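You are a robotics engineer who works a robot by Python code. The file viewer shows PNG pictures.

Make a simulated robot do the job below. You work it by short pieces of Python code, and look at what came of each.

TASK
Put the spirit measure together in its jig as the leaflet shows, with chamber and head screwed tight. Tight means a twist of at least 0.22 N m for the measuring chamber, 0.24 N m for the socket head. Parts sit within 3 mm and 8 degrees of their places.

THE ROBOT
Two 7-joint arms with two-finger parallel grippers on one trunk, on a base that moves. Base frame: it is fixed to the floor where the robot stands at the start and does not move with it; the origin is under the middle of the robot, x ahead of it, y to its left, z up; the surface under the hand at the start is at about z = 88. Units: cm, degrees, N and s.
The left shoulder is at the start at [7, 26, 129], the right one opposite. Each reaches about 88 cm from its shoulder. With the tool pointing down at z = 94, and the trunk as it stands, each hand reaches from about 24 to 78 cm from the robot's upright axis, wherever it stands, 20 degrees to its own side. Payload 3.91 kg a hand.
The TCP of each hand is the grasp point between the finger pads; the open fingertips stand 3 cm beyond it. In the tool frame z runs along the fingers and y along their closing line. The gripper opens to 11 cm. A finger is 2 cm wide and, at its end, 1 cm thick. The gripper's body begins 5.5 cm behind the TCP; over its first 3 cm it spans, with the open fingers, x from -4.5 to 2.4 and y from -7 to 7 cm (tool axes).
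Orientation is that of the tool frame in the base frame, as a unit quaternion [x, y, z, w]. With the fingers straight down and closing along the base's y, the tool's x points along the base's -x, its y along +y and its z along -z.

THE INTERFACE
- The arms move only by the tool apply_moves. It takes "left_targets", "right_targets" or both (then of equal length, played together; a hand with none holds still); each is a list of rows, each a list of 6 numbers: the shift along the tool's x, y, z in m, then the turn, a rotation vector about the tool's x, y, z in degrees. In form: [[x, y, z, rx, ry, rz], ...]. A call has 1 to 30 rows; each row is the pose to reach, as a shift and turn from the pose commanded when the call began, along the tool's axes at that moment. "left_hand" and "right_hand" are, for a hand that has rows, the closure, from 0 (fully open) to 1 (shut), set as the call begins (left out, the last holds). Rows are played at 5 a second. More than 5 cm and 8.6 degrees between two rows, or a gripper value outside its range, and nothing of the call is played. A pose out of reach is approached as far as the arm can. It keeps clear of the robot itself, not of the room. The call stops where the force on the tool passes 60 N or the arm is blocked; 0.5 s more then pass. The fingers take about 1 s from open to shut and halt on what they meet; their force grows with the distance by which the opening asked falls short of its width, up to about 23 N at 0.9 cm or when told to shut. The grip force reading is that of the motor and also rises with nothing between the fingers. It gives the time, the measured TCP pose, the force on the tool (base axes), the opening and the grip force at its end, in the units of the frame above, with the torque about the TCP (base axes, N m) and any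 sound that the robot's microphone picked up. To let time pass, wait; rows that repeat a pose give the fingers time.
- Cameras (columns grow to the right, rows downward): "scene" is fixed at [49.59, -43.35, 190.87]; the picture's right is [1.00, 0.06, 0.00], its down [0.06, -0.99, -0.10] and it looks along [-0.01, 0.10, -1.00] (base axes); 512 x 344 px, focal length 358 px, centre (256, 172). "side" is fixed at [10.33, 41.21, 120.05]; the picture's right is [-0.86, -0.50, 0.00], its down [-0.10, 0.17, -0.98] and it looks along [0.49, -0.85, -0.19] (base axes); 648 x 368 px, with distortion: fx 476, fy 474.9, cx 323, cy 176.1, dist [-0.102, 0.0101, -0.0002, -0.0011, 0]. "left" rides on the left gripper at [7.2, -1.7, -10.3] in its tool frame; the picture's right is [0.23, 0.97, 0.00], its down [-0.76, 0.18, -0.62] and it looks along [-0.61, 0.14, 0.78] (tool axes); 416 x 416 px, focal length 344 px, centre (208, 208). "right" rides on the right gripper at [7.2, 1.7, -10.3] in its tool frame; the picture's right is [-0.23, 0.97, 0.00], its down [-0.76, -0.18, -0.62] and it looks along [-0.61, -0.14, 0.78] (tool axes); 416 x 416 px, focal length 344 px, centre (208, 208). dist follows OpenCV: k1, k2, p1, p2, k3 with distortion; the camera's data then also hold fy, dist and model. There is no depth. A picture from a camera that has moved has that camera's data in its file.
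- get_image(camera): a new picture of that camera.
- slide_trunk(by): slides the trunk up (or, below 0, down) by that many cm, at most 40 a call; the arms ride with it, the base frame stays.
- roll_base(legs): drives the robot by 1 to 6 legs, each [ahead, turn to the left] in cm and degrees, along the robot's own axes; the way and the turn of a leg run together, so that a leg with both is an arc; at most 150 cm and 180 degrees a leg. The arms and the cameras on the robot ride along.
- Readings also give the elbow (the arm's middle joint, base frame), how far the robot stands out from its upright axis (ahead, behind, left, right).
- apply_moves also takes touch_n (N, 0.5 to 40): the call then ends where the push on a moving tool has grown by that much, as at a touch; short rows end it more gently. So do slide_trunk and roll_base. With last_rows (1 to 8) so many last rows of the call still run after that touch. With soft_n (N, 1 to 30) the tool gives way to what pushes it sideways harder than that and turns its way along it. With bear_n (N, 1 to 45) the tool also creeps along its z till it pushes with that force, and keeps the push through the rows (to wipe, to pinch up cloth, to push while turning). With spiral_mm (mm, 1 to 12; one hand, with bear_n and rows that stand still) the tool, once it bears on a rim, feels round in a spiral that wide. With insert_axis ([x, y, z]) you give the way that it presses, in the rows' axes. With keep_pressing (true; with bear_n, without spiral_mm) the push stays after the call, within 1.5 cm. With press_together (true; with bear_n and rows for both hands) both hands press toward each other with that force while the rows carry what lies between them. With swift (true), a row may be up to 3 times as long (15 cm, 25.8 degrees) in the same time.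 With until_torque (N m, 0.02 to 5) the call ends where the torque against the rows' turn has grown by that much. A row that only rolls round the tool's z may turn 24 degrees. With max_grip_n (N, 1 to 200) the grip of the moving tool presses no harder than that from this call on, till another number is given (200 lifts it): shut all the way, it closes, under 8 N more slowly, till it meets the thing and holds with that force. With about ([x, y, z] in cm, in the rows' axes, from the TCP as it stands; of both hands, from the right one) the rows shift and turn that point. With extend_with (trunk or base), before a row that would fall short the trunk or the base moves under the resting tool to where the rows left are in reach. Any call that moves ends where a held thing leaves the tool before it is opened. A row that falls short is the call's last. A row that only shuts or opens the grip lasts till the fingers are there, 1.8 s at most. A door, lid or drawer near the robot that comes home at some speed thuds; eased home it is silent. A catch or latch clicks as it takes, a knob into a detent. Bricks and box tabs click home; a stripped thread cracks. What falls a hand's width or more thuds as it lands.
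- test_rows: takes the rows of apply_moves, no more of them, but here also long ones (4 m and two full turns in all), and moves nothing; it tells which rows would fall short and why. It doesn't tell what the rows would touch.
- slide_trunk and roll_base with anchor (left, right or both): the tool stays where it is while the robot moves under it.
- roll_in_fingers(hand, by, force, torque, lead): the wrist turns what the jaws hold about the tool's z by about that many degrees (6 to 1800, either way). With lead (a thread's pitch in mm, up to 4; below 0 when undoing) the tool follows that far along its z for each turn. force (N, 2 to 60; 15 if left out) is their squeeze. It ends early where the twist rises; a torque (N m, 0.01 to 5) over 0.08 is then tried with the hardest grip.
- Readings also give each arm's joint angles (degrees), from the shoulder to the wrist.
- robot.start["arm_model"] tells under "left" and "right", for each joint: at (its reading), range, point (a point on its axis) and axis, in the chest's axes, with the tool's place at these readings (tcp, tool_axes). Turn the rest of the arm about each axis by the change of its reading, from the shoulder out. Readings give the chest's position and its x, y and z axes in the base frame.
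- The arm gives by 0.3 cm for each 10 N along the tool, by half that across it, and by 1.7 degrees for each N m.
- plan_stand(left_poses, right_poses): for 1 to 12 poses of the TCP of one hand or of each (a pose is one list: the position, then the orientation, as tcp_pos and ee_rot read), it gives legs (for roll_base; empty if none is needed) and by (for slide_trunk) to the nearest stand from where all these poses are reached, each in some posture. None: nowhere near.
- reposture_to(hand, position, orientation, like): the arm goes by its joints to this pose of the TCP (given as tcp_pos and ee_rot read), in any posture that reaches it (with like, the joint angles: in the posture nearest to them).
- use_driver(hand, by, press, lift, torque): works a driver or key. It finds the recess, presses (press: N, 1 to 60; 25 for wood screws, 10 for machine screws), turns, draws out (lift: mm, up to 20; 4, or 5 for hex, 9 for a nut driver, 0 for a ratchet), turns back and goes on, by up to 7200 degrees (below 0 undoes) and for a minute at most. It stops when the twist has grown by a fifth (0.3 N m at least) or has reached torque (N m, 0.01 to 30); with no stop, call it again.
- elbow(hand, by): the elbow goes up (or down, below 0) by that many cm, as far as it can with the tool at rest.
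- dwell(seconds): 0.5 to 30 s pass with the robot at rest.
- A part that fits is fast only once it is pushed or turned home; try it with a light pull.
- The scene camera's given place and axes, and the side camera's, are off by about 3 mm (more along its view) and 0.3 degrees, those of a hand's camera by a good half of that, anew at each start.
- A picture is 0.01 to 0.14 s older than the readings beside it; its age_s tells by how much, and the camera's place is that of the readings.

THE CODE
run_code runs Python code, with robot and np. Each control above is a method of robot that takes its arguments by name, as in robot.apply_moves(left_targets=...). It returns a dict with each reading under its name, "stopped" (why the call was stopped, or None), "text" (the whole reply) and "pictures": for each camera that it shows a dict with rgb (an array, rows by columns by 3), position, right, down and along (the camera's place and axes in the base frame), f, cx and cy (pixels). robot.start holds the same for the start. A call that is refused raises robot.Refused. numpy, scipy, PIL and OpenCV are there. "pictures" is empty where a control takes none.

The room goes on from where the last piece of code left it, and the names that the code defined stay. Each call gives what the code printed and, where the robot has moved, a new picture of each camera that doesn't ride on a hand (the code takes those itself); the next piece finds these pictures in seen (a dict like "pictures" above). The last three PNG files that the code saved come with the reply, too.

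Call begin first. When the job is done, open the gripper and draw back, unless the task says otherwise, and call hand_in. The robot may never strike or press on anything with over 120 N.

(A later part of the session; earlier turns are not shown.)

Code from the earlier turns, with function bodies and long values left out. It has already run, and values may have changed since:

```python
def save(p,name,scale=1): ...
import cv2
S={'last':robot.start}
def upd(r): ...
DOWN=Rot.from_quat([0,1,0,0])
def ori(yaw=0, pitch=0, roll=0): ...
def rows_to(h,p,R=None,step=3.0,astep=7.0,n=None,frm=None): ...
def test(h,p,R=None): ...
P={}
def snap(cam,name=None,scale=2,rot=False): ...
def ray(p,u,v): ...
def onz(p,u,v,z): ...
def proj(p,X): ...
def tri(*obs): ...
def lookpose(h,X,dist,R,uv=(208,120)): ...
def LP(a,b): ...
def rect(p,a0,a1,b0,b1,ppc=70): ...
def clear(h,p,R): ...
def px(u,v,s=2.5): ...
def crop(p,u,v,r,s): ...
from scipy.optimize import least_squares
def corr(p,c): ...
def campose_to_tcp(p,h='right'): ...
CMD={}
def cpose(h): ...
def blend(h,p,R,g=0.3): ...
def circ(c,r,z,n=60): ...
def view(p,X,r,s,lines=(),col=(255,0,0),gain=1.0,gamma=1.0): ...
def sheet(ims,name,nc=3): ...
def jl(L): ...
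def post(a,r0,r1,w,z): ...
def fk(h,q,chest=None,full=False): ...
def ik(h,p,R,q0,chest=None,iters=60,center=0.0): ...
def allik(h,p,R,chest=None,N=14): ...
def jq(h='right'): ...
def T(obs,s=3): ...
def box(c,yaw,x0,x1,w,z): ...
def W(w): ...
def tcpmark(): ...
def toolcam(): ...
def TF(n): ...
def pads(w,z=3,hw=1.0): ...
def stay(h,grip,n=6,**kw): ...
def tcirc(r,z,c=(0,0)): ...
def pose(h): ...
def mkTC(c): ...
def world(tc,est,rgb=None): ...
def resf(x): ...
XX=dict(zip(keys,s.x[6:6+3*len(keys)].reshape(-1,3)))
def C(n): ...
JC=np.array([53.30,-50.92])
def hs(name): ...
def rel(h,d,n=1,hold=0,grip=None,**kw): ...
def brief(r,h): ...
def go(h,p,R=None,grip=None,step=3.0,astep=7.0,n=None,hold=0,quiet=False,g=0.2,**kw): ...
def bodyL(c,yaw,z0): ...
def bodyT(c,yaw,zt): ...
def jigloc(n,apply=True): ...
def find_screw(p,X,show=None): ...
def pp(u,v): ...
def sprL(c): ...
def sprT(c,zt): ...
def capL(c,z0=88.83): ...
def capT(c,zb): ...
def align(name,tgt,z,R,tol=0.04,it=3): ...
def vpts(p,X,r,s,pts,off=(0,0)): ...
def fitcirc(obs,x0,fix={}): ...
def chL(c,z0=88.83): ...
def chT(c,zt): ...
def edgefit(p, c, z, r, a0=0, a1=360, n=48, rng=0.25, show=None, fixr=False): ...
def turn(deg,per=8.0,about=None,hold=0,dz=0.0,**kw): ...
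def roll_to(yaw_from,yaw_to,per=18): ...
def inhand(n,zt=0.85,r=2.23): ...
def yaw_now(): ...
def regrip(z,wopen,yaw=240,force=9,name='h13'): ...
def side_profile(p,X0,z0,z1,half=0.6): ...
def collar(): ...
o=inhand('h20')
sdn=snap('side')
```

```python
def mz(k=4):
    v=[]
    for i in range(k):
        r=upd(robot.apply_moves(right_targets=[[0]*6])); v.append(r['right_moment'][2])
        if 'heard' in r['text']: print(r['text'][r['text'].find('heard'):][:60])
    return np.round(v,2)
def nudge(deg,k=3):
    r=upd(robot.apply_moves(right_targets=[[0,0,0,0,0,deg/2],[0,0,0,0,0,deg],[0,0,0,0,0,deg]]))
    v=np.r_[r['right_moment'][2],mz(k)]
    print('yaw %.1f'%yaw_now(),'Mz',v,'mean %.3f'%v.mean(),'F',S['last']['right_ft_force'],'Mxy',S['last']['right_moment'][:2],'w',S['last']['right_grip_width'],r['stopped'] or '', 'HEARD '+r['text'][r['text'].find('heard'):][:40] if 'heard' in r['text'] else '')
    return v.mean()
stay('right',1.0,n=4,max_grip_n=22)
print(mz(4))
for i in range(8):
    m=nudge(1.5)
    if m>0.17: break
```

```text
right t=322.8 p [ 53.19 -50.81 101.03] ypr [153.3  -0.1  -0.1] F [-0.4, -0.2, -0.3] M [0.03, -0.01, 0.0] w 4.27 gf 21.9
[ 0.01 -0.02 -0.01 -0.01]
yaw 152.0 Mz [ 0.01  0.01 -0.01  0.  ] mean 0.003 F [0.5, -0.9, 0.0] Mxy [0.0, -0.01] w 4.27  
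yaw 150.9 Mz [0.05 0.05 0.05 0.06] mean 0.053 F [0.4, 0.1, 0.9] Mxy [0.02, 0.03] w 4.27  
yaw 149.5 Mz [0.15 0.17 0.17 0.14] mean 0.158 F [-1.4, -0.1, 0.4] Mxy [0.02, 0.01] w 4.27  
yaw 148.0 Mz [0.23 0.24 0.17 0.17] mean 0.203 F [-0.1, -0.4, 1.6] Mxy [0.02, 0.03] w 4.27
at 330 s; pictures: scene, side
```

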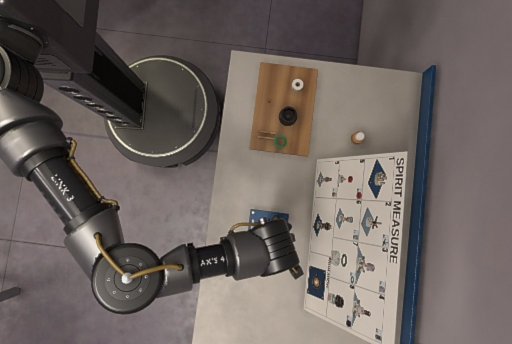

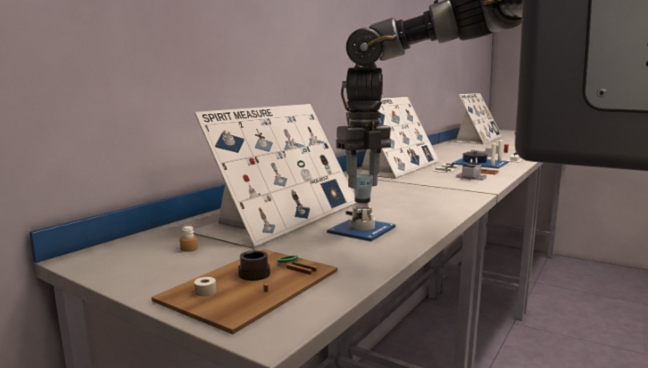

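```python
for i in range(12):
    m=nudge(1.0)
    if m>0.28: break
```

```text
yaw 147.0 Mz [0.27 0.24 0.21 0.27] mean 0.247 F [-0.5, 0.2, 0.1] Mxy [0.0, 0.0] w 4.27  
yaw 146.0 Mz [0.24 0.25 0.26 0.22] mean 0.242 F [-0.6, 0.4, 0.7] Mxy [0.0, 0.04] w 4.27  
yaw 145.2 Mz [0.26 0.23 0.25 0.25] mean 0.247 F [-0.3, -0.5, 0.4] Mxy [0.01, 0.0] w 4.27  
yaw 144.3 Mz [0.27 0.28 0.27 0.26] mean 0.270 F [-0.3, 0.1, 0.2] Mxy [-0.01, 0.02] w 4.27  
yaw 143.3 Mz [0.29 0.27 0.26 0.26] mean 0.270 F [-1.1, 0.3, 0.9] Mxy [-0.04, 0.03] w 4.27  
yaw 142.2 Mz [0.31 0.31 0.3  0.32] mean 0.310 F [0.0, 0.0, 0.3] Mxy [-0.04, 0.03] w 4.27
at 340 s; pictures: scene, side
```

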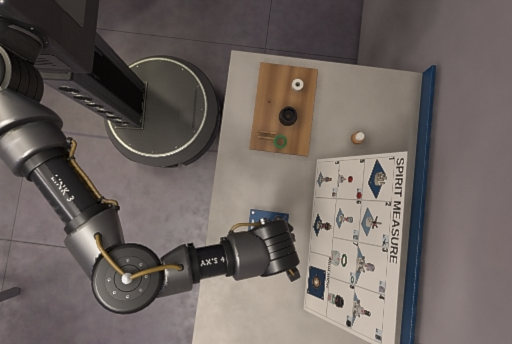

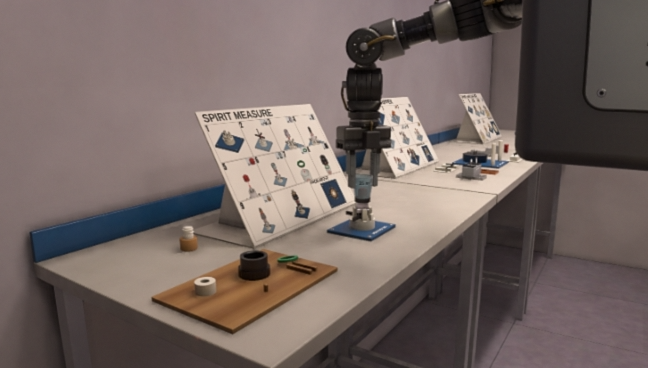

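```python
print(mz(6))
stay('right',W(6.6),n=5); CMD['right']=pose('right')
go('right',[*JC,107],ori(142),step=1.5,hold=2,quiet=True); hs('h22'); jigloc('h22')
go('right',[*JC,107],ori(50),hold=2,quiet=True,astep=8); hs('h23'); jigloc('h23')
for z in(100.1,100.2,100.3,100.4):
    print(z,[edgefit(C(n),JC,z,2.23,rng=0.2)[0] for n in('h22','h23')])
sheet([view(C(n),[*JC,98],90,4,[circ(JC,2.23,100.25),circ(JC,1.95,100.25)]) for n in('h22','h23')],'a.png',2)
```

```text
[0.28 0.3  0.3  0.29 0.28 0.28]
right t=343.4 p [ 53.22 -50.83 101.01] ypr [141.6  -0.1  -0.3] F [0.2, -0.8, -0.3] M [0.0, 0.02, 0.01] w 6.56 gf 0.1
  jigloc h22 ['A', 'C'] est [ 53.38 -50.94 107.02] -> [ 53.44 -51.03 107.02] drot [-0.05 -0.03 -0.02] res 0.16
  jigloc h23 ['B', 'D'] est [ 53.36 -51.07 107.09] -> [ 53.29 -51.03 107.08] drot [ 0.03  0.04 -0.01] res 0.09
100.1 [array([ 53.293, -50.958,   2.14 ]), array([ 53.306, -50.915,   2.13 ])]
100.2 [array([ 53.252, -50.874,   2.242]), array([ 53.229, -50.978,   2.188])]
100.3 [array([ 53.273, -50.888,   2.245]), array([ 53.331, -50.904,   2.212])]
100.4 [array([ 53.303, -50.918,   2.232]), array([ 53.29 , -50.948,   2.19 ])]
at 348 s; pictures: scene, side, a.png
```

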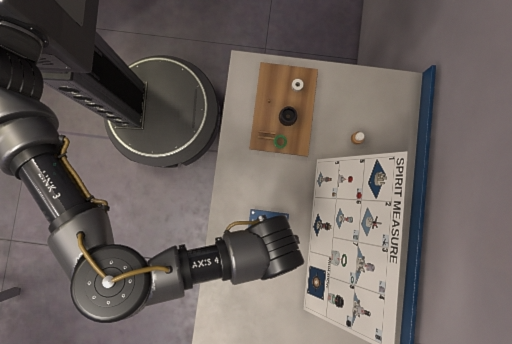

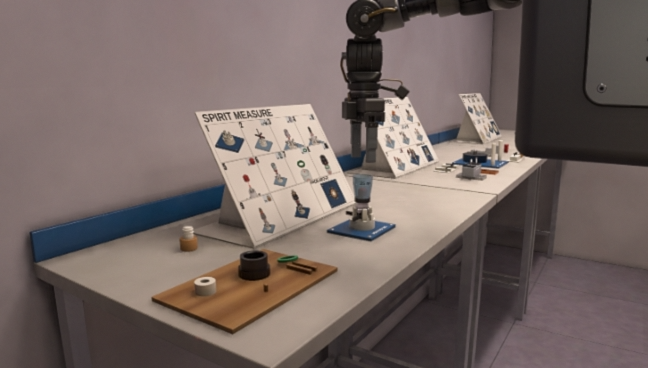

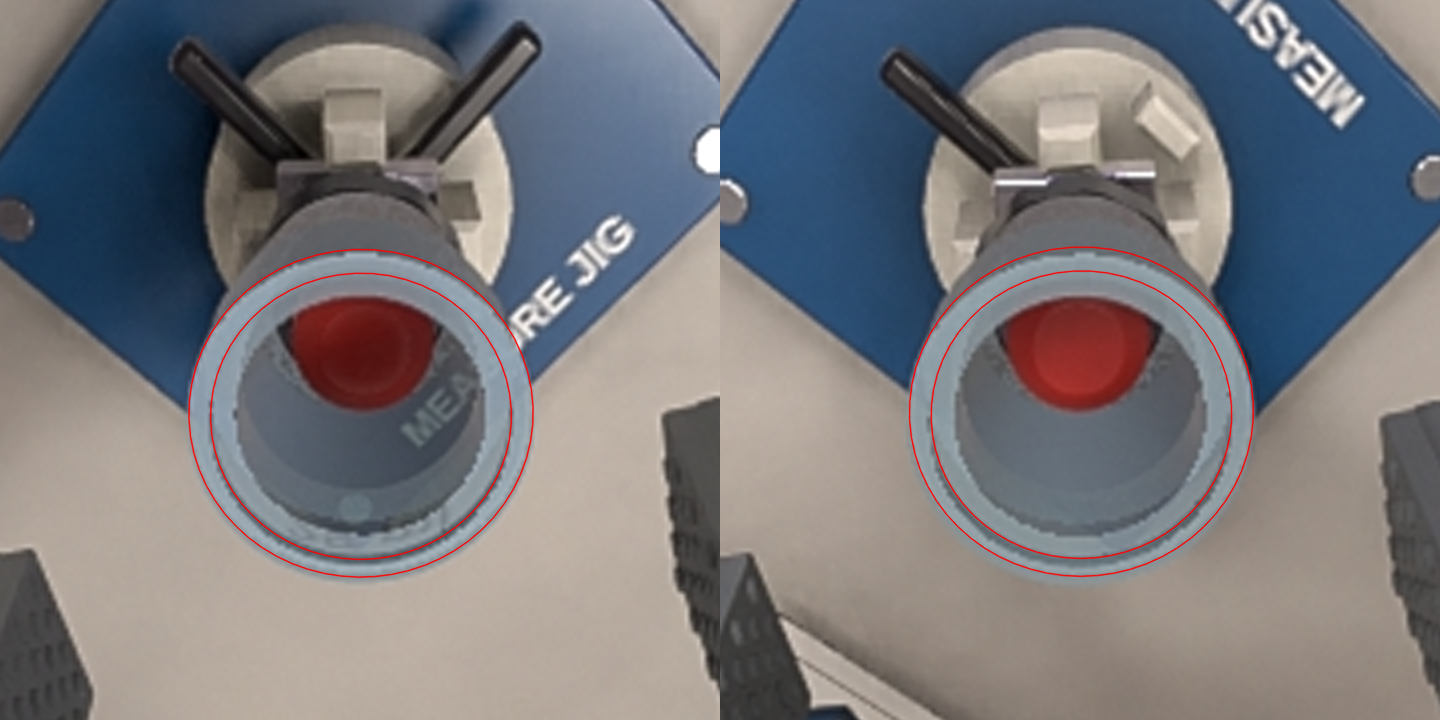

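```python
SL=XX['seal']
go('right',[54,-40,108],ori(50),quiet=True,grip=W(7))
for nm,yaw,pit in [('g0',10,0),('g1',100,0),('g2',100,28)]:
    R2=ori(yaw,pit); t=lookpose('right',SL,20.5,R2,uv=(208,125)); 
    go('right',t,R2,hold=2,astep=8); hs(nm)
sheet([view(C(n),SL,58,4.5,[circ(SL,1.9,SL[2])]) for n in('g0','g1','g2')],'a.png',3)
```

```text
right t=351.2 p [ 54.34 -25.06  97.86] ypr [9.9 0.  0.1] F [-0.5, 0.6, -0.8] M [0.05, -0.04, 0.0] w 6.98 gf 0.0
right t=354.3 p [ 55.52 -26.13  97.93] ypr [100.    0.2   0.1] F [0.1, -0.2, 0.3] M [-0.03, 0.0, -0.02] w 6.98 gf 0.2
right t=356.0 p [ 56.17 -29.86  96.32] ypr [100.3  27.8  -0.1] F [-0.5, 0.2, 1.0] M [0.02, 0.04, -0.02] w 6.98 gf 0.0
at 356 s; pictures: scene, side, a.png
```

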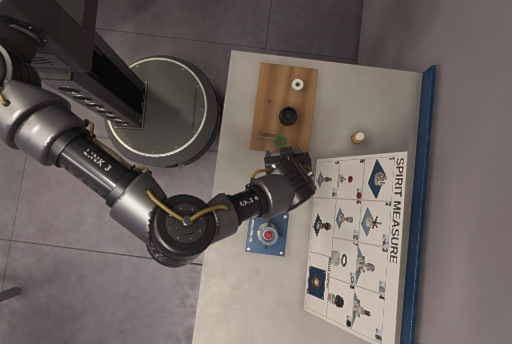

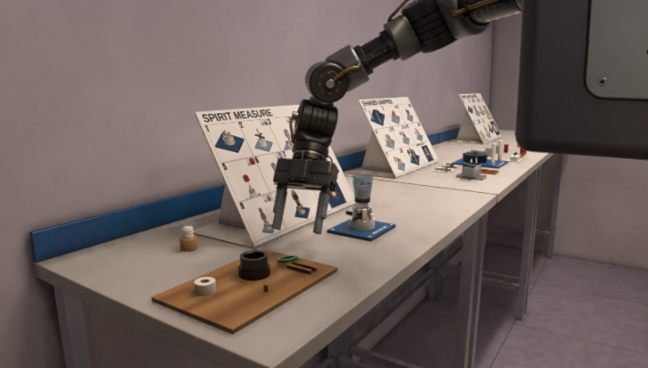

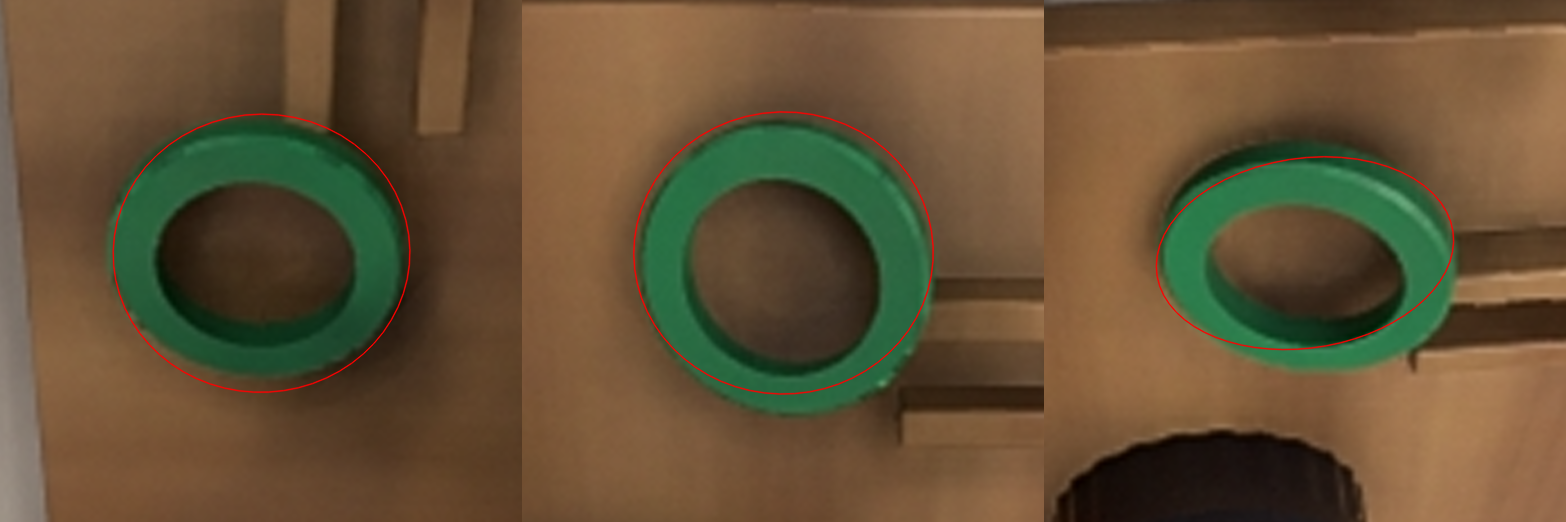

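```python
def gmask_contours(p,X,r=60,s=4):
    u,v=proj(p,X)[0]; c=crop(p,u,v,r,s).astype(float)
    g=(c[...,1]-c[...,0])/(c[...,1]+c[...,0]+10); m=(g>0.12).astype(np.uint8)
    cs,hi=cv2.findContours(m,cv2.RETR_CCOMP,cv2.CHAIN_APPROX_NONE); cs=sorted(cs,key=cv2.contourArea,reverse=True)[:2]
    return [np.array([u-r,v-r])+k[:,0,:][::max(1,len(k)//40)]/s for k in cs]
def ringfit(views,x0):
    obs=[(p,gmask_contours(p,x0[:3])) for p in views]
    def f(x):
        c=x[:3]; n=np.array([x[3],x[4],1]); n/=np.linalg.norm(n); ro,ri,th=x[5:8]; out=[]
        for p,(co,ci) in obs:
            for pts,rr,fn in((co,ro,np.minimum),(ci,ri,np.maximum)):
                o=np.array(p['position']); d=p['along']+((pts[:,:1]-208)*p['right']+(pts[:,1:]-208)*p['down'])/344
                rad=[np.linalg.norm(o+d*(((c+n*h-o)@n)/(d@n))[:,None]-(c+n*h),axis=1) for h in(-th/2,0,th/2)]
                out.append(fn(fn(rad[0],rad[1]),rad[2])-rr)
        return np.concatenate(out)
    s=least_squares(f,x0,loss='cauchy',f_scale=0.03); return s.x,np.median(np.abs(s.fun))
x,e=ringfit([C(n) for n in('g0','g1','g2','t1','t5','t6')],np.r_[SL,0.15,-0.1,1.9,1.25,0.5]); print(x,e,'tilt',np.degrees(np.arctan(np.hypot(x[3],x[4]))),'dir',np.degrees(np.arctan2(x[4],x[3])))
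print(T([('t1',582,262),('t5',711,463),('t6',735,300)]),T([('t1',615,35),('t5',731,598),('t6',935,270)]),T([('t1',543,20),('t5',784,592),('t6',938,200)]))
```

```text
[ 55.561 -24.86   89.585   0.255  -0.076   1.855   1.286   0.38 ] 0.028606177872368965 tilt 14.89982299020746 dir -16.613498619685103
(array([ 54.054, -22.564,  89.635]), np.float64(0.4)) (array([ 49.249, -22.263,  89.565]), np.float64(0.9)) (array([ 49.119, -23.846,  89.557]), np.float64(0.9))
at 356 s; pictures: none, as the robot has not moved
```

```python
SLc=x[:3].copy(); SLn=np.array([x[3],x[4],1]); SLn/=np.linalg.norm(SLn)
Q=np.array([60.3,-24.6]); R=ori(165)
go('right',[57,-27,101],ori(110,10),quiet=True,grip=W(3.7))
go('right',[*Q,97],R,hold=1,astep=8,quiet=True)
go('right',[*Q,92.6],R,step=1,hold=2,touch_n=3)
r=go('right',[*Q,91.3],R,step=0.06,touch_n=2,g=0)
r=rel('right',[0,0,-0.08],n=1,hold=4,g=0)
hs('g3'); print(P['g3']['est'][0],cpose('right')[0])
rel('right',[0,0,3],n=3,hold=1)
```

```text
right t=361.5 p [ 60.37 -24.58  92.6 ] ypr [165.1   0.1   0.2] F [0.2, -0.2, 0.7] M [-0.02, 0.02, 0.0] w 3.68 gf 0.1
right t=365.2 p [ 60.4  -24.47  92.05] ypr [165.1   0.1   0.2] F [-0.7, -0.3, 1.2] M [0.0, 0.07, -0.03] w 3.68 gf 0.1
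    stopped in row 16 (right hand): the force on the tool changed by as much as was asked; the commanded pose now lies on the row's line, as far along as the tool got
right t=366.2 p [ 60.41 -24.46  92.05] ypr [165.1   0.1   0.1] F [-0.4, -0.4, 2.4] M [0.07, 0.01, 0.03] w 3.69 gf 0.1
[ 60.407 -24.538  92.003] [ 60.308 -24.598  91.971]
right t=367.4 p [ 60.34 -24.51  94.76] ypr [165.1   0.1   0.2] F [0.0, 0.1, 0.4] M [0.02, 0.01, 0.02] w 3.65 gf 0.1
at 367 s; pictures: scene, side
```

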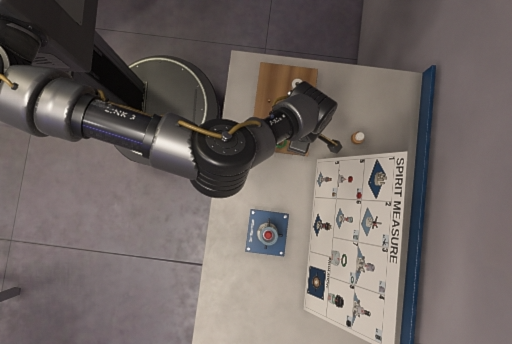

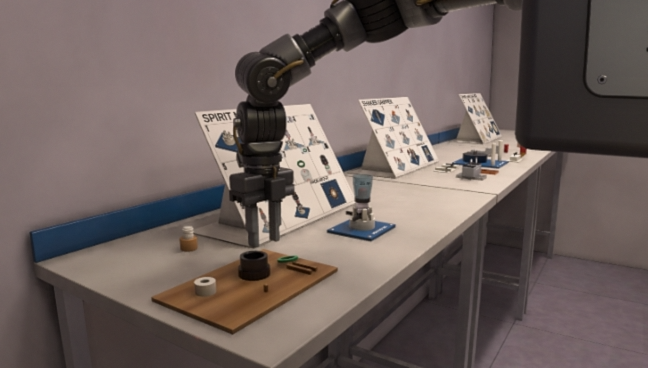

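```python
TL=3.2
R=ori(163.4,14.9); print(R.apply([0,0,-1]),SLn)
go('right',SLc+SLn*(TL+3),R,grip=W(5.0),hold=2)
hs('g4'); x4,e=ringfit([C(n) for n in('g0','g1','g2','g4')],x); print(x4,e)
go('right',SLc+SLn*(TL-0.1),R,step=0.5,hold=2,touch_n=2.5)
hs('g5')
def sealT(c,zm): return [tcirc(1.86,zm-0.2,c),tcirc(1.28,zm-0.2,c),tcirc(1.86,zm+0.2,c)]
sdn=snap('side')
sheet([view(TF('g5'),[0,0,3],100,3.6,sealT((0,0),TL-0.1)),view(sdn,SLc,30,12)],'a.png',2)
```

```text
[ 0.246 -0.073  0.966] [ 0.246 -0.074  0.966]
right t=368.4 p [ 56.96 -25.16  95.52] ypr [163.6  15.   -0.3] F [0.5, -0.1, 0.6] M [-0.02, -0.02, 0.04] w 5.0 gf 0.1
[ 55.492 -24.864  89.617   0.262  -0.072   1.836   1.345   0.481] 0.0588979724987988
right t=370.6 p [ 56.45 -25.03  92.54] ypr [163.5  15.   -0.2] F [1.1, -0.2, 0.3] M [-0.02, -0.01, 0.01] w 5.0 gf 0.0
at 371 s; pictures: scene, side, a.png
```

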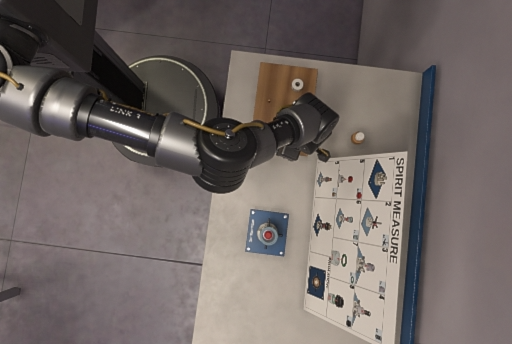

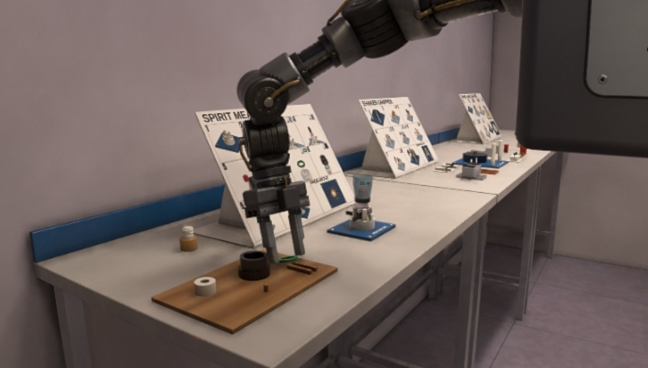

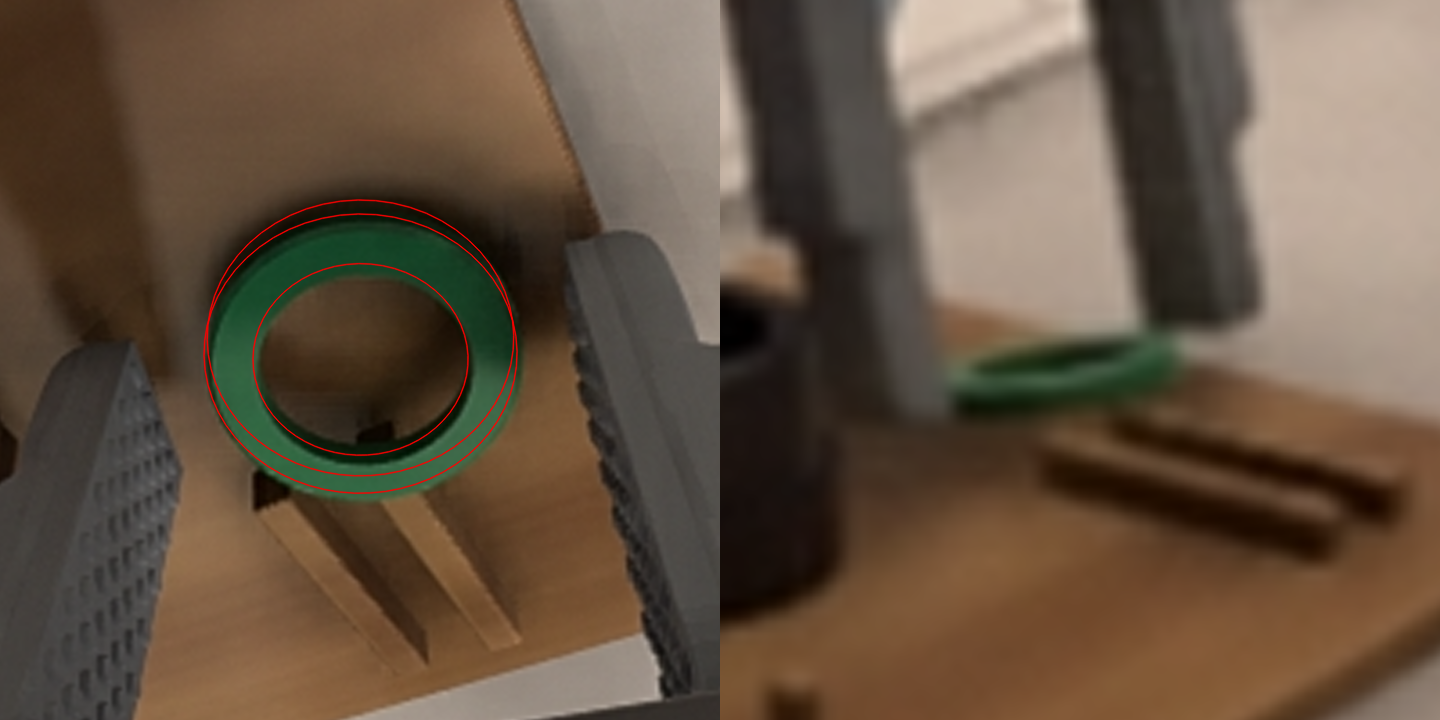

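```python
p,Rc=cpose('right'); go('right',p+Rc.apply([-0.11,0.03,0.03]),R,n=1,hold=2,g=0)
stay('right',1.0,n=7,max_grip_n=8)
hs('g6')
p,Rc=cpose('right'); go('right',p+Rc.apply([0,0,-2.5]),R,n=5,hold=1)
hs('g7')
def ringT(n,x0=None):
    p=TF(n); co,ci=gmask_contours(p,[0,0,3.1]); return co,ci
sdn=snap('side')
sheet([view(TF(n),[0,0,3],75,3.5,sealT((0,0),TL-0.1)) for n in('g6','g7')]+[view(sdn,SLc+[0.5,0,2.5],21,12.5)],'a.png',3)
```

```text
right t=371.2 p [ 56.18 -25.09  92.59] ypr [163.5  15.   -0.2] F [0.4, -0.9, -0.7] M [-0.01, -0.02, 0.01] w 5.0 gf 0.1
right t=373.8 p [ 56.17 -25.1   92.63] ypr [163.4  14.7  -0.2] F [0.3, 0.2, 0.0] M [0.01, -0.01, -0.04] w 3.64 gf 7.0
right t=375.2 p [ 56.91 -25.27  94.96] ypr [163.5  14.5  -0.2] F [-0.5, 0.4, -0.1] M [0.0, 0.02, -0.04] w 3.64 gf 6.5
at 375 s; pictures: scene, side, a.png
```

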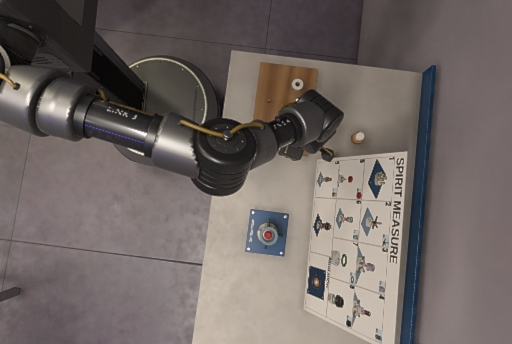

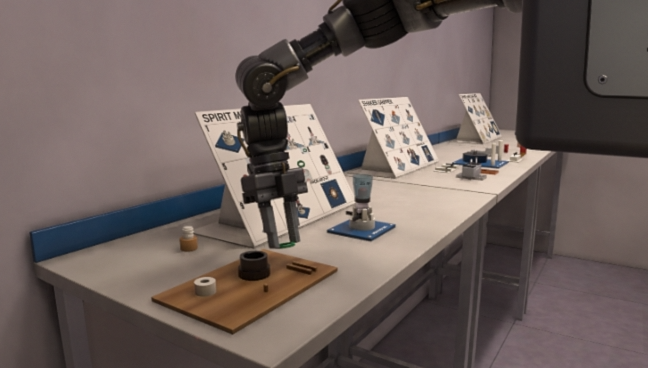

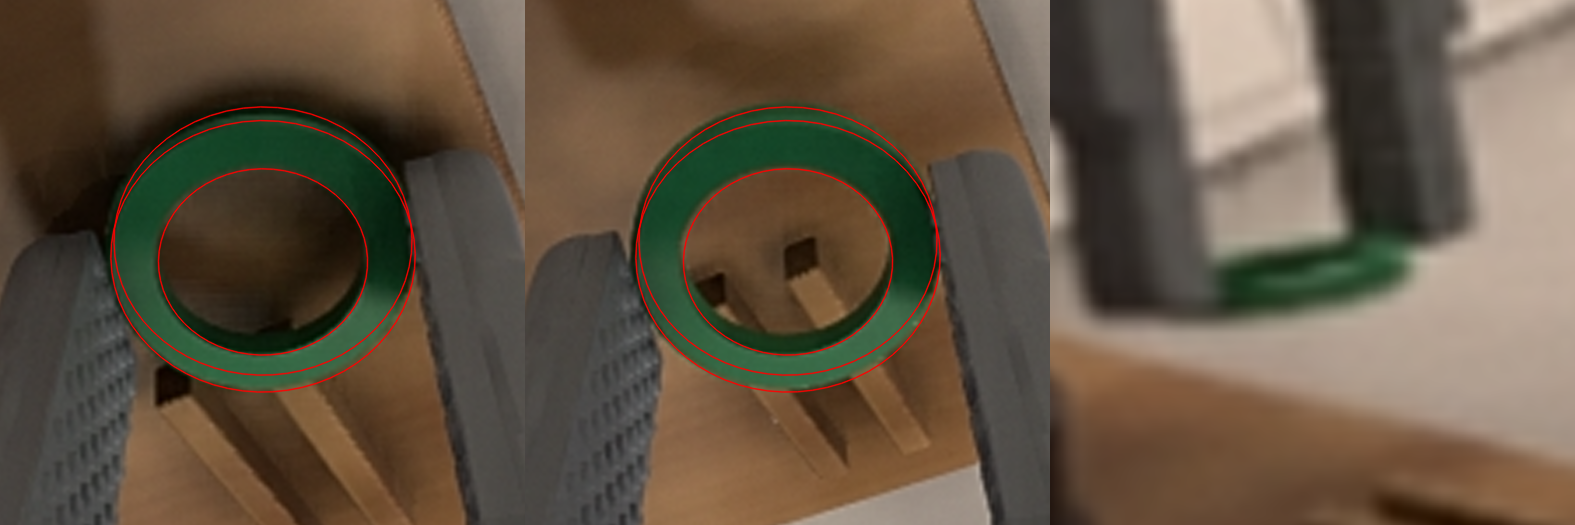

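```python
R=ori(165)
go('right',[*Q,95],R,hold=1,astep=5,quiet=True)
go('right',[*Q,92.8],R,step=0.7,hold=2,touch_n=2)
r=go('right',[*Q,91.7],R,step=0.05,touch_n=1.5,g=0)
r=rel('right',[0,0,-0.03],n=1,hold=4,g=0)
hs('g8'); print(P['g8']['est'][0],cpose('right')[0])
rel('right',[0,0,3],n=4,hold=1)
hs('g9'); sdn=snap('side')
sheet([view(TF(n),[0,0,3],75,3.5,sealT((0,0),TL-0.1)) for n in('g8','g9')]+[view(sdn,[*Q,92],21,12.5)],'a.png',3)
```

```text
right t=377.6 p [ 60.38 -24.54  92.77] ypr [164.9   0.   -0.2] F [0.1, 0.6, -0.6] M [-0.01, -0.04, 0.02] w 3.64 gf 6.6
right t=380.9 p [ 60.35 -24.59  92.2 ] ypr [164.9   0.   -0.2] F [-0.8, 0.1, 0.9] M [0.02, 0.0, 0.05] w 3.64 gf 6.7
    stopped in row 14 (right hand): the force on the tool changed by as much as was asked; the commanded pose now lies on the row's line, as far along as the tool got
right t=381.9 p [ 60.35 -24.59  92.2 ] ypr [164.9   0.   -0.2] F [-0.3, 0.8, -0.3] M [0.04, 0.01, -0.01] w 3.64 gf 7.0
[ 60.385 -24.55   92.193] [ 60.307 -24.595  92.171]
right t=383.1 p [ 60.29 -24.74  95.17] ypr [164.9   0.   -0.2] F [0.4, 0.4, -0.1] M [0.02, -0.03, 0.05] w 3.64 gf 6.5
at 383 s; pictures: scene, side, a.png
```

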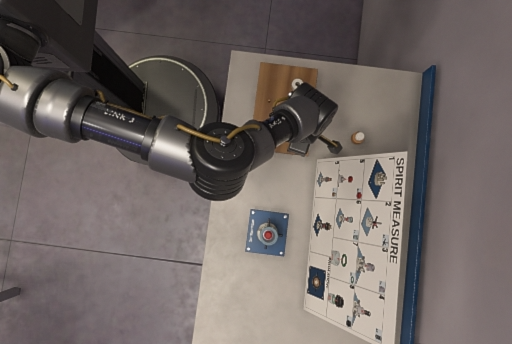

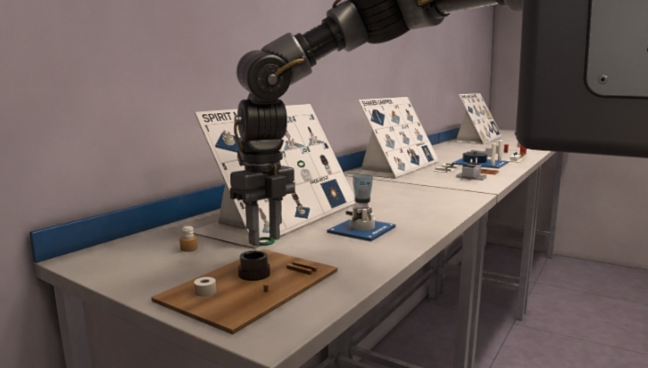

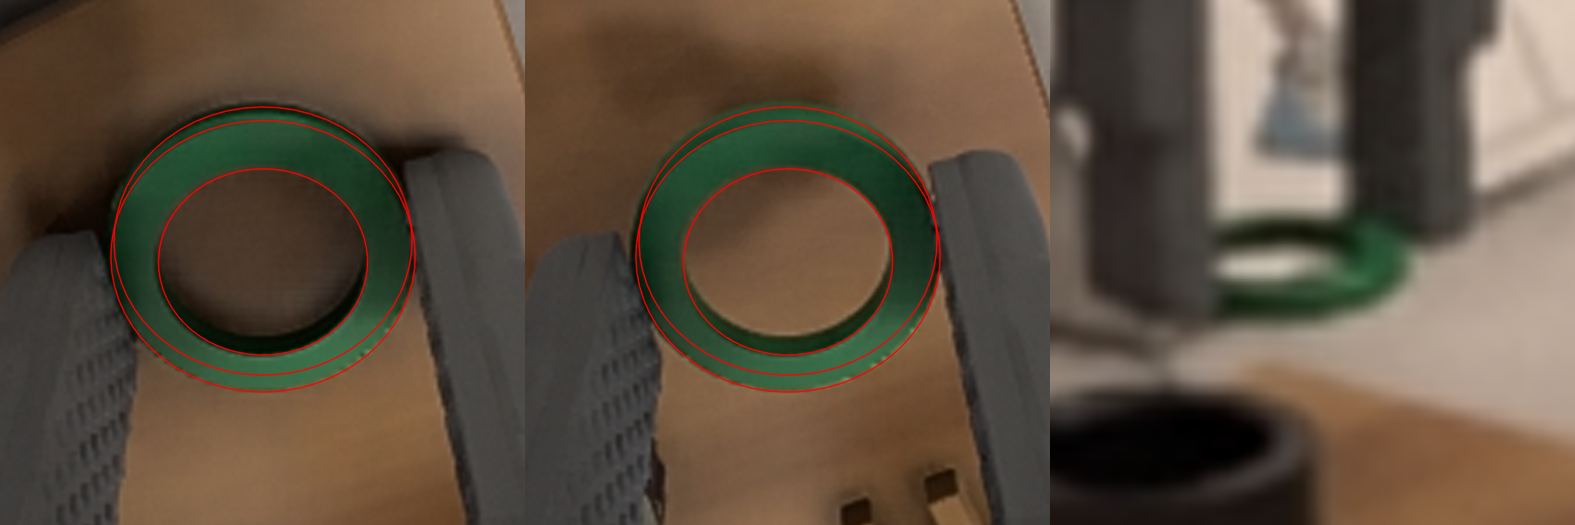

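```python
go('right',[*Q,108],ori(165),quiet=True,step=2.5)
R=ori(145); OFF=np.array([0.01,-0.02,0]); tgt=np.r_[JC,0]-R.apply(OFF)
go('right',tgt+[0,0,108],R,quiet=True,step=2.5)
go('right',tgt+[0,0,104.3],R,step=0.8,hold=3,touch_n=2)
align('g10',tgt,104.3,R,tol=0.05,it=3)
sdn=snap('side')
sheet([view(C('g10'),[*JC,100.4],90,4,[circ(JC,2.23,100.38),circ(JC,1.86,101.4)]),view(sdn,[*JC,100],24,15)],'a.png',2)
```

```text
right t=389.9 p [ 53.29 -51.   104.42] ypr [144.9  -0.    0.1] F [0.2, 0.0, -0.4] M [0.0, 0.02, -0.01] w 3.64 gf 7.0
  jigloc g10 ['A', 'C'] est [ 53.3  -50.96 104.41] -> [ 53.31 -51.02 104.42] drot [-0.03 -0.   -0.01] res 0.1
   err [ 0.03 -0.08]
  jigloc g10 ['A', 'C'] est [ 53.23 -50.89 104.39] -> [ 53.24 -50.95 104.38] drot [-0.03 -0.   -0.  ] res 0.06
   err [-0.04 -0.02]
at 391 s; pictures: scene, side, a.png
```

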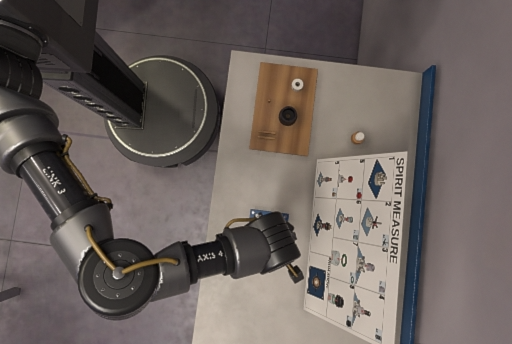

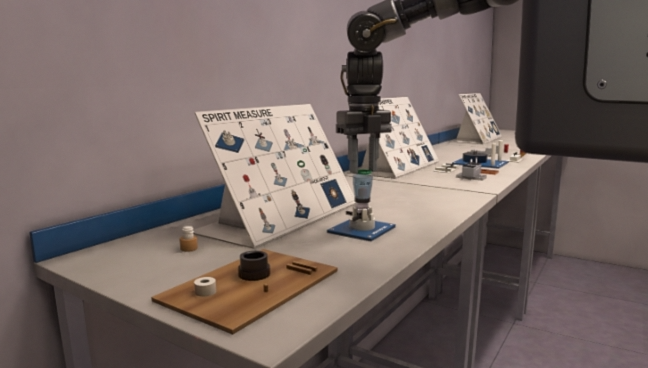

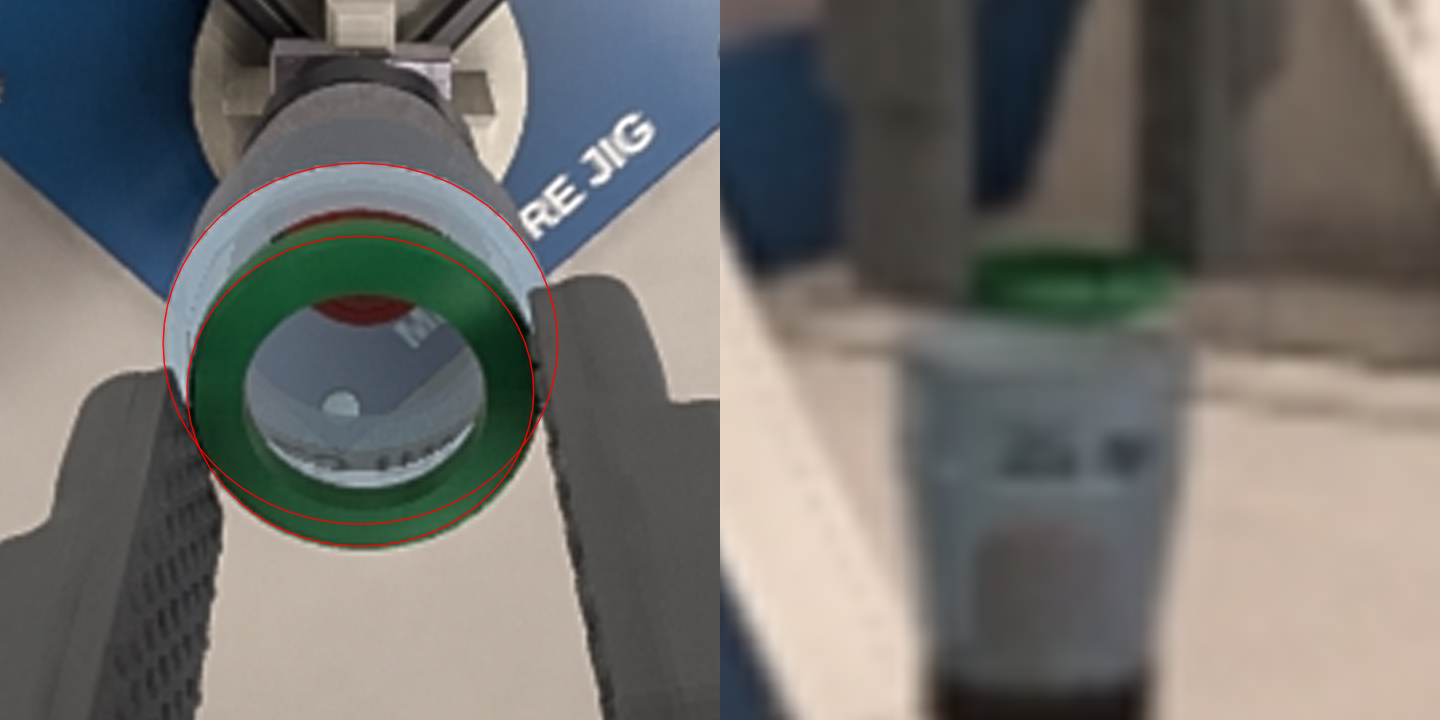

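```python
p=cpose('right')[0]+R.apply([0,-0.04,0])
r=go('right',[p[0],p[1],103.2],R,step=0.05,touch_n=1.8,g=0)
hs('g11'); jigloc('g11'); sdn=snap('side')
sheet([view(C('g11'),[*JC,100.4],75,4.8,[circ(JC,2.23,100.38)]),view(sdn,[*JC,100],24,15)],'a.png',2)
```

```text
right t=395.3 p [ 53.18 -50.86 103.41] ypr [144.9   0.1   0.1] F [0.6, 0.1, 0.9] M [0.01, -0.04, -0.03] w 3.64 gf 6.3
    stopped in row 20 (right hand): the force on the tool changed by as much as was asked; the commanded pose now lies on the row's line, as far along as the tool got
  jigloc g11 ['A', 'C'] est [ 53.23 -50.86 103.44] -> [ 53.27 -50.91 103.45] drot [-0.01 -0.02  0.02] res 0.13
at 395 s; pictures: scene, side, a.png
```

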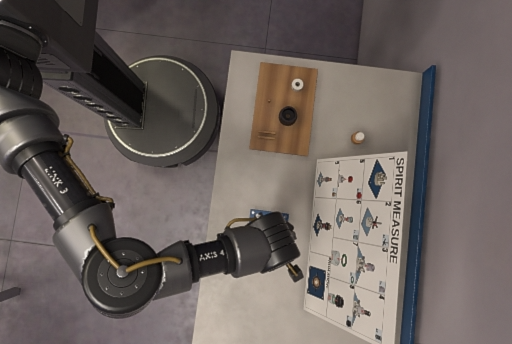

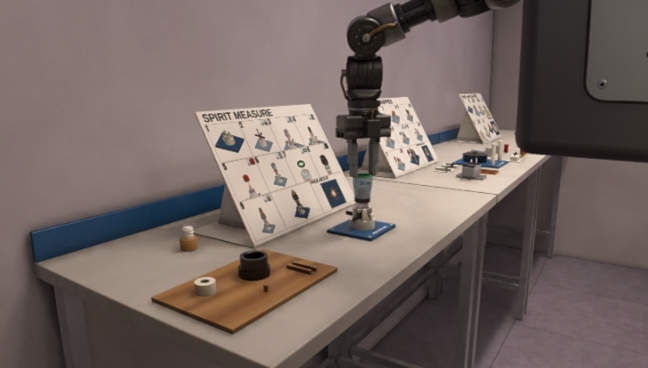

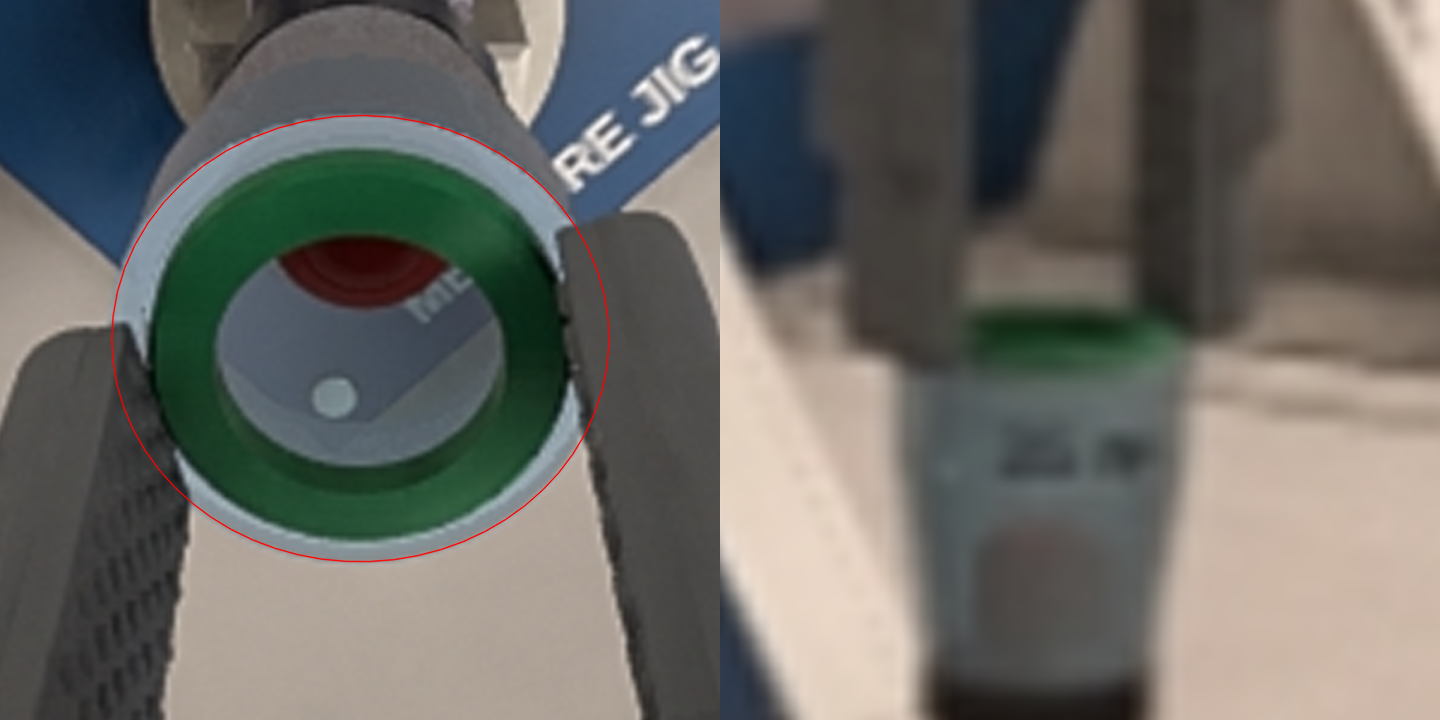

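```python
rel('right',[0,0,0.04],n=1,hold=1,g=0,quiet=True)
stay('right',W(5.2),n=5)
go('right',[*JC,107],R,step=1.0,hold=2,quiet=True,grip=W(6.6)); hs('g12'); jigloc('g12')
go('right',[*JC,107],ori(55),hold=2,quiet=True,astep=8); hs('g13'); jigloc('g13')
xs,e=ringfit([C(n) for n in('g12','g13')],np.r_[JC,100.3,0,0,1.86,1.28,0.45]); print(xs,e)
sdn=snap('side')
sheet([view(C(n),[*JC,100.4],58,4.5,[]) for n in('g12','g13')]+[view(sdn,[*JC,99.5],18,14.5)],'a.png',3)
```

```text
right t=397.2 p [ 53.19 -50.87 103.39] ypr [144.9   0.1   0.1] F [-0.7, -0.1, -0.3] M [0.01, -0.05, -0.03] w 5.25 gf 0.2
  jigloc g12 ['A', 'C'] est [ 53.3  -50.95 107.02] -> [ 53.3  -50.94 107.04] drot [ 0.  0. -0.] res 0.1
  jigloc g13 ['B', 'D'] est [ 53.3  -50.9  107.04] -> [ 53.2  -50.96 107.01] drot [-0.03  0.06  0.01] res 0.13
[ 53.316 -50.952 100.392  -0.011   0.016   1.879   1.28    0.391] 0.00837331696266419
at 401 s; pictures: scene, side, a.png
```

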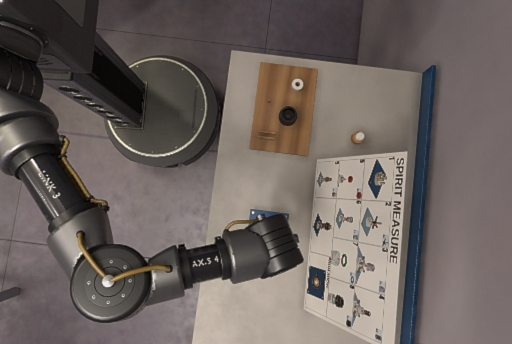

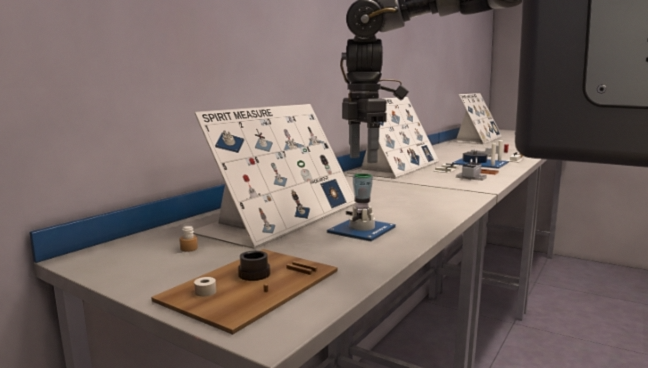

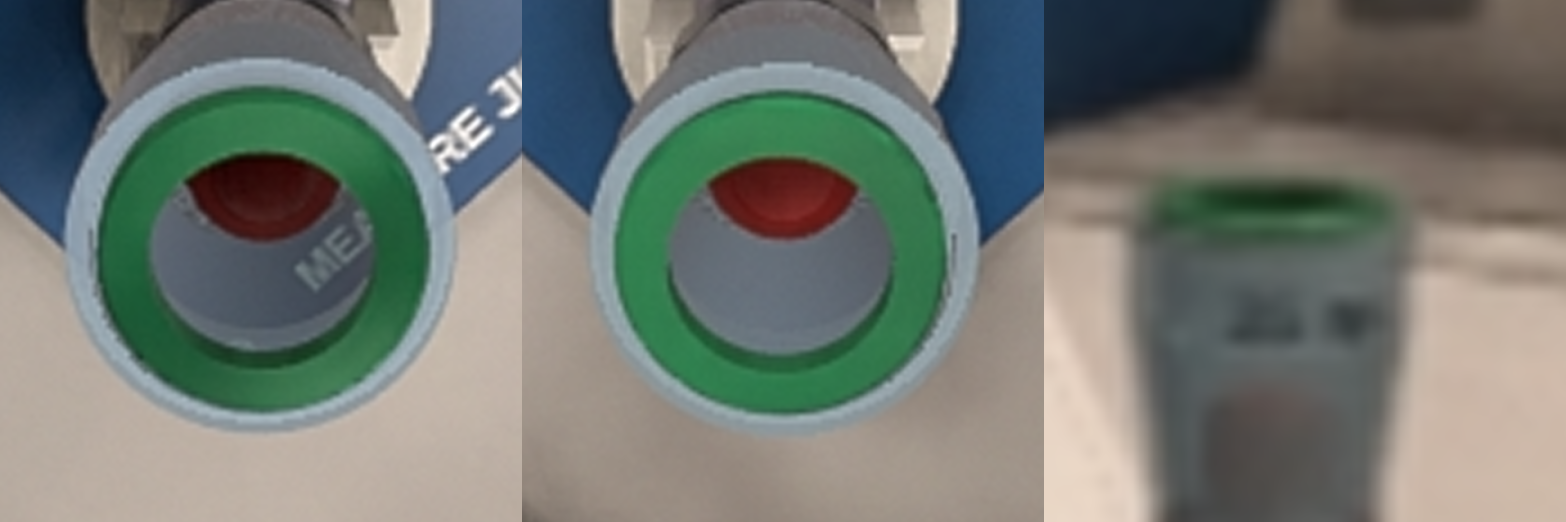

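```python
HD=XX['head'][:2]
go('right',[54,-40,109],ori(70),quiet=True,grip=W(8))
for nm,yaw,pit in [('k0',100,25),('k1',190,0)]:
    R2=ori(yaw,pit); t=lookpose('right',[*HD,90.7],22,R2,uv=(208,125))
    go('right',t,R2,hold=2,astep=8); hs(nm)
def hdL(c,z0=88.83): return [circ(c,2.33,z0+3.5),circ(c,1.75,z0+3.5),circ(c,2.7,z0+1.4),circ(c,2.7,z0)]
sheet([view(C(n),[*HD,90.7],70,5.5,hdL(HD),gamma=0.6) for n in('k0','k1')],'a.png',2)
```

```text
right t=404.9 p [ 57.91 -23.2   98.75] ypr [100.2  24.9   0.2] F [-1.2, -0.3, 0.3] M [-0.02, -0.01, -0.03] w 8.02 gf 0.1
right t=407.9 p [ 59.22 -17.66 100.4 ] ypr [-169.9   -0.3    0.1] F [0.4, -0.2, 1.3] M [-0.06, -0.03, 0.01] w 8.02 gf 0.1
at 408 s; pictures: scene, side, a.png
```

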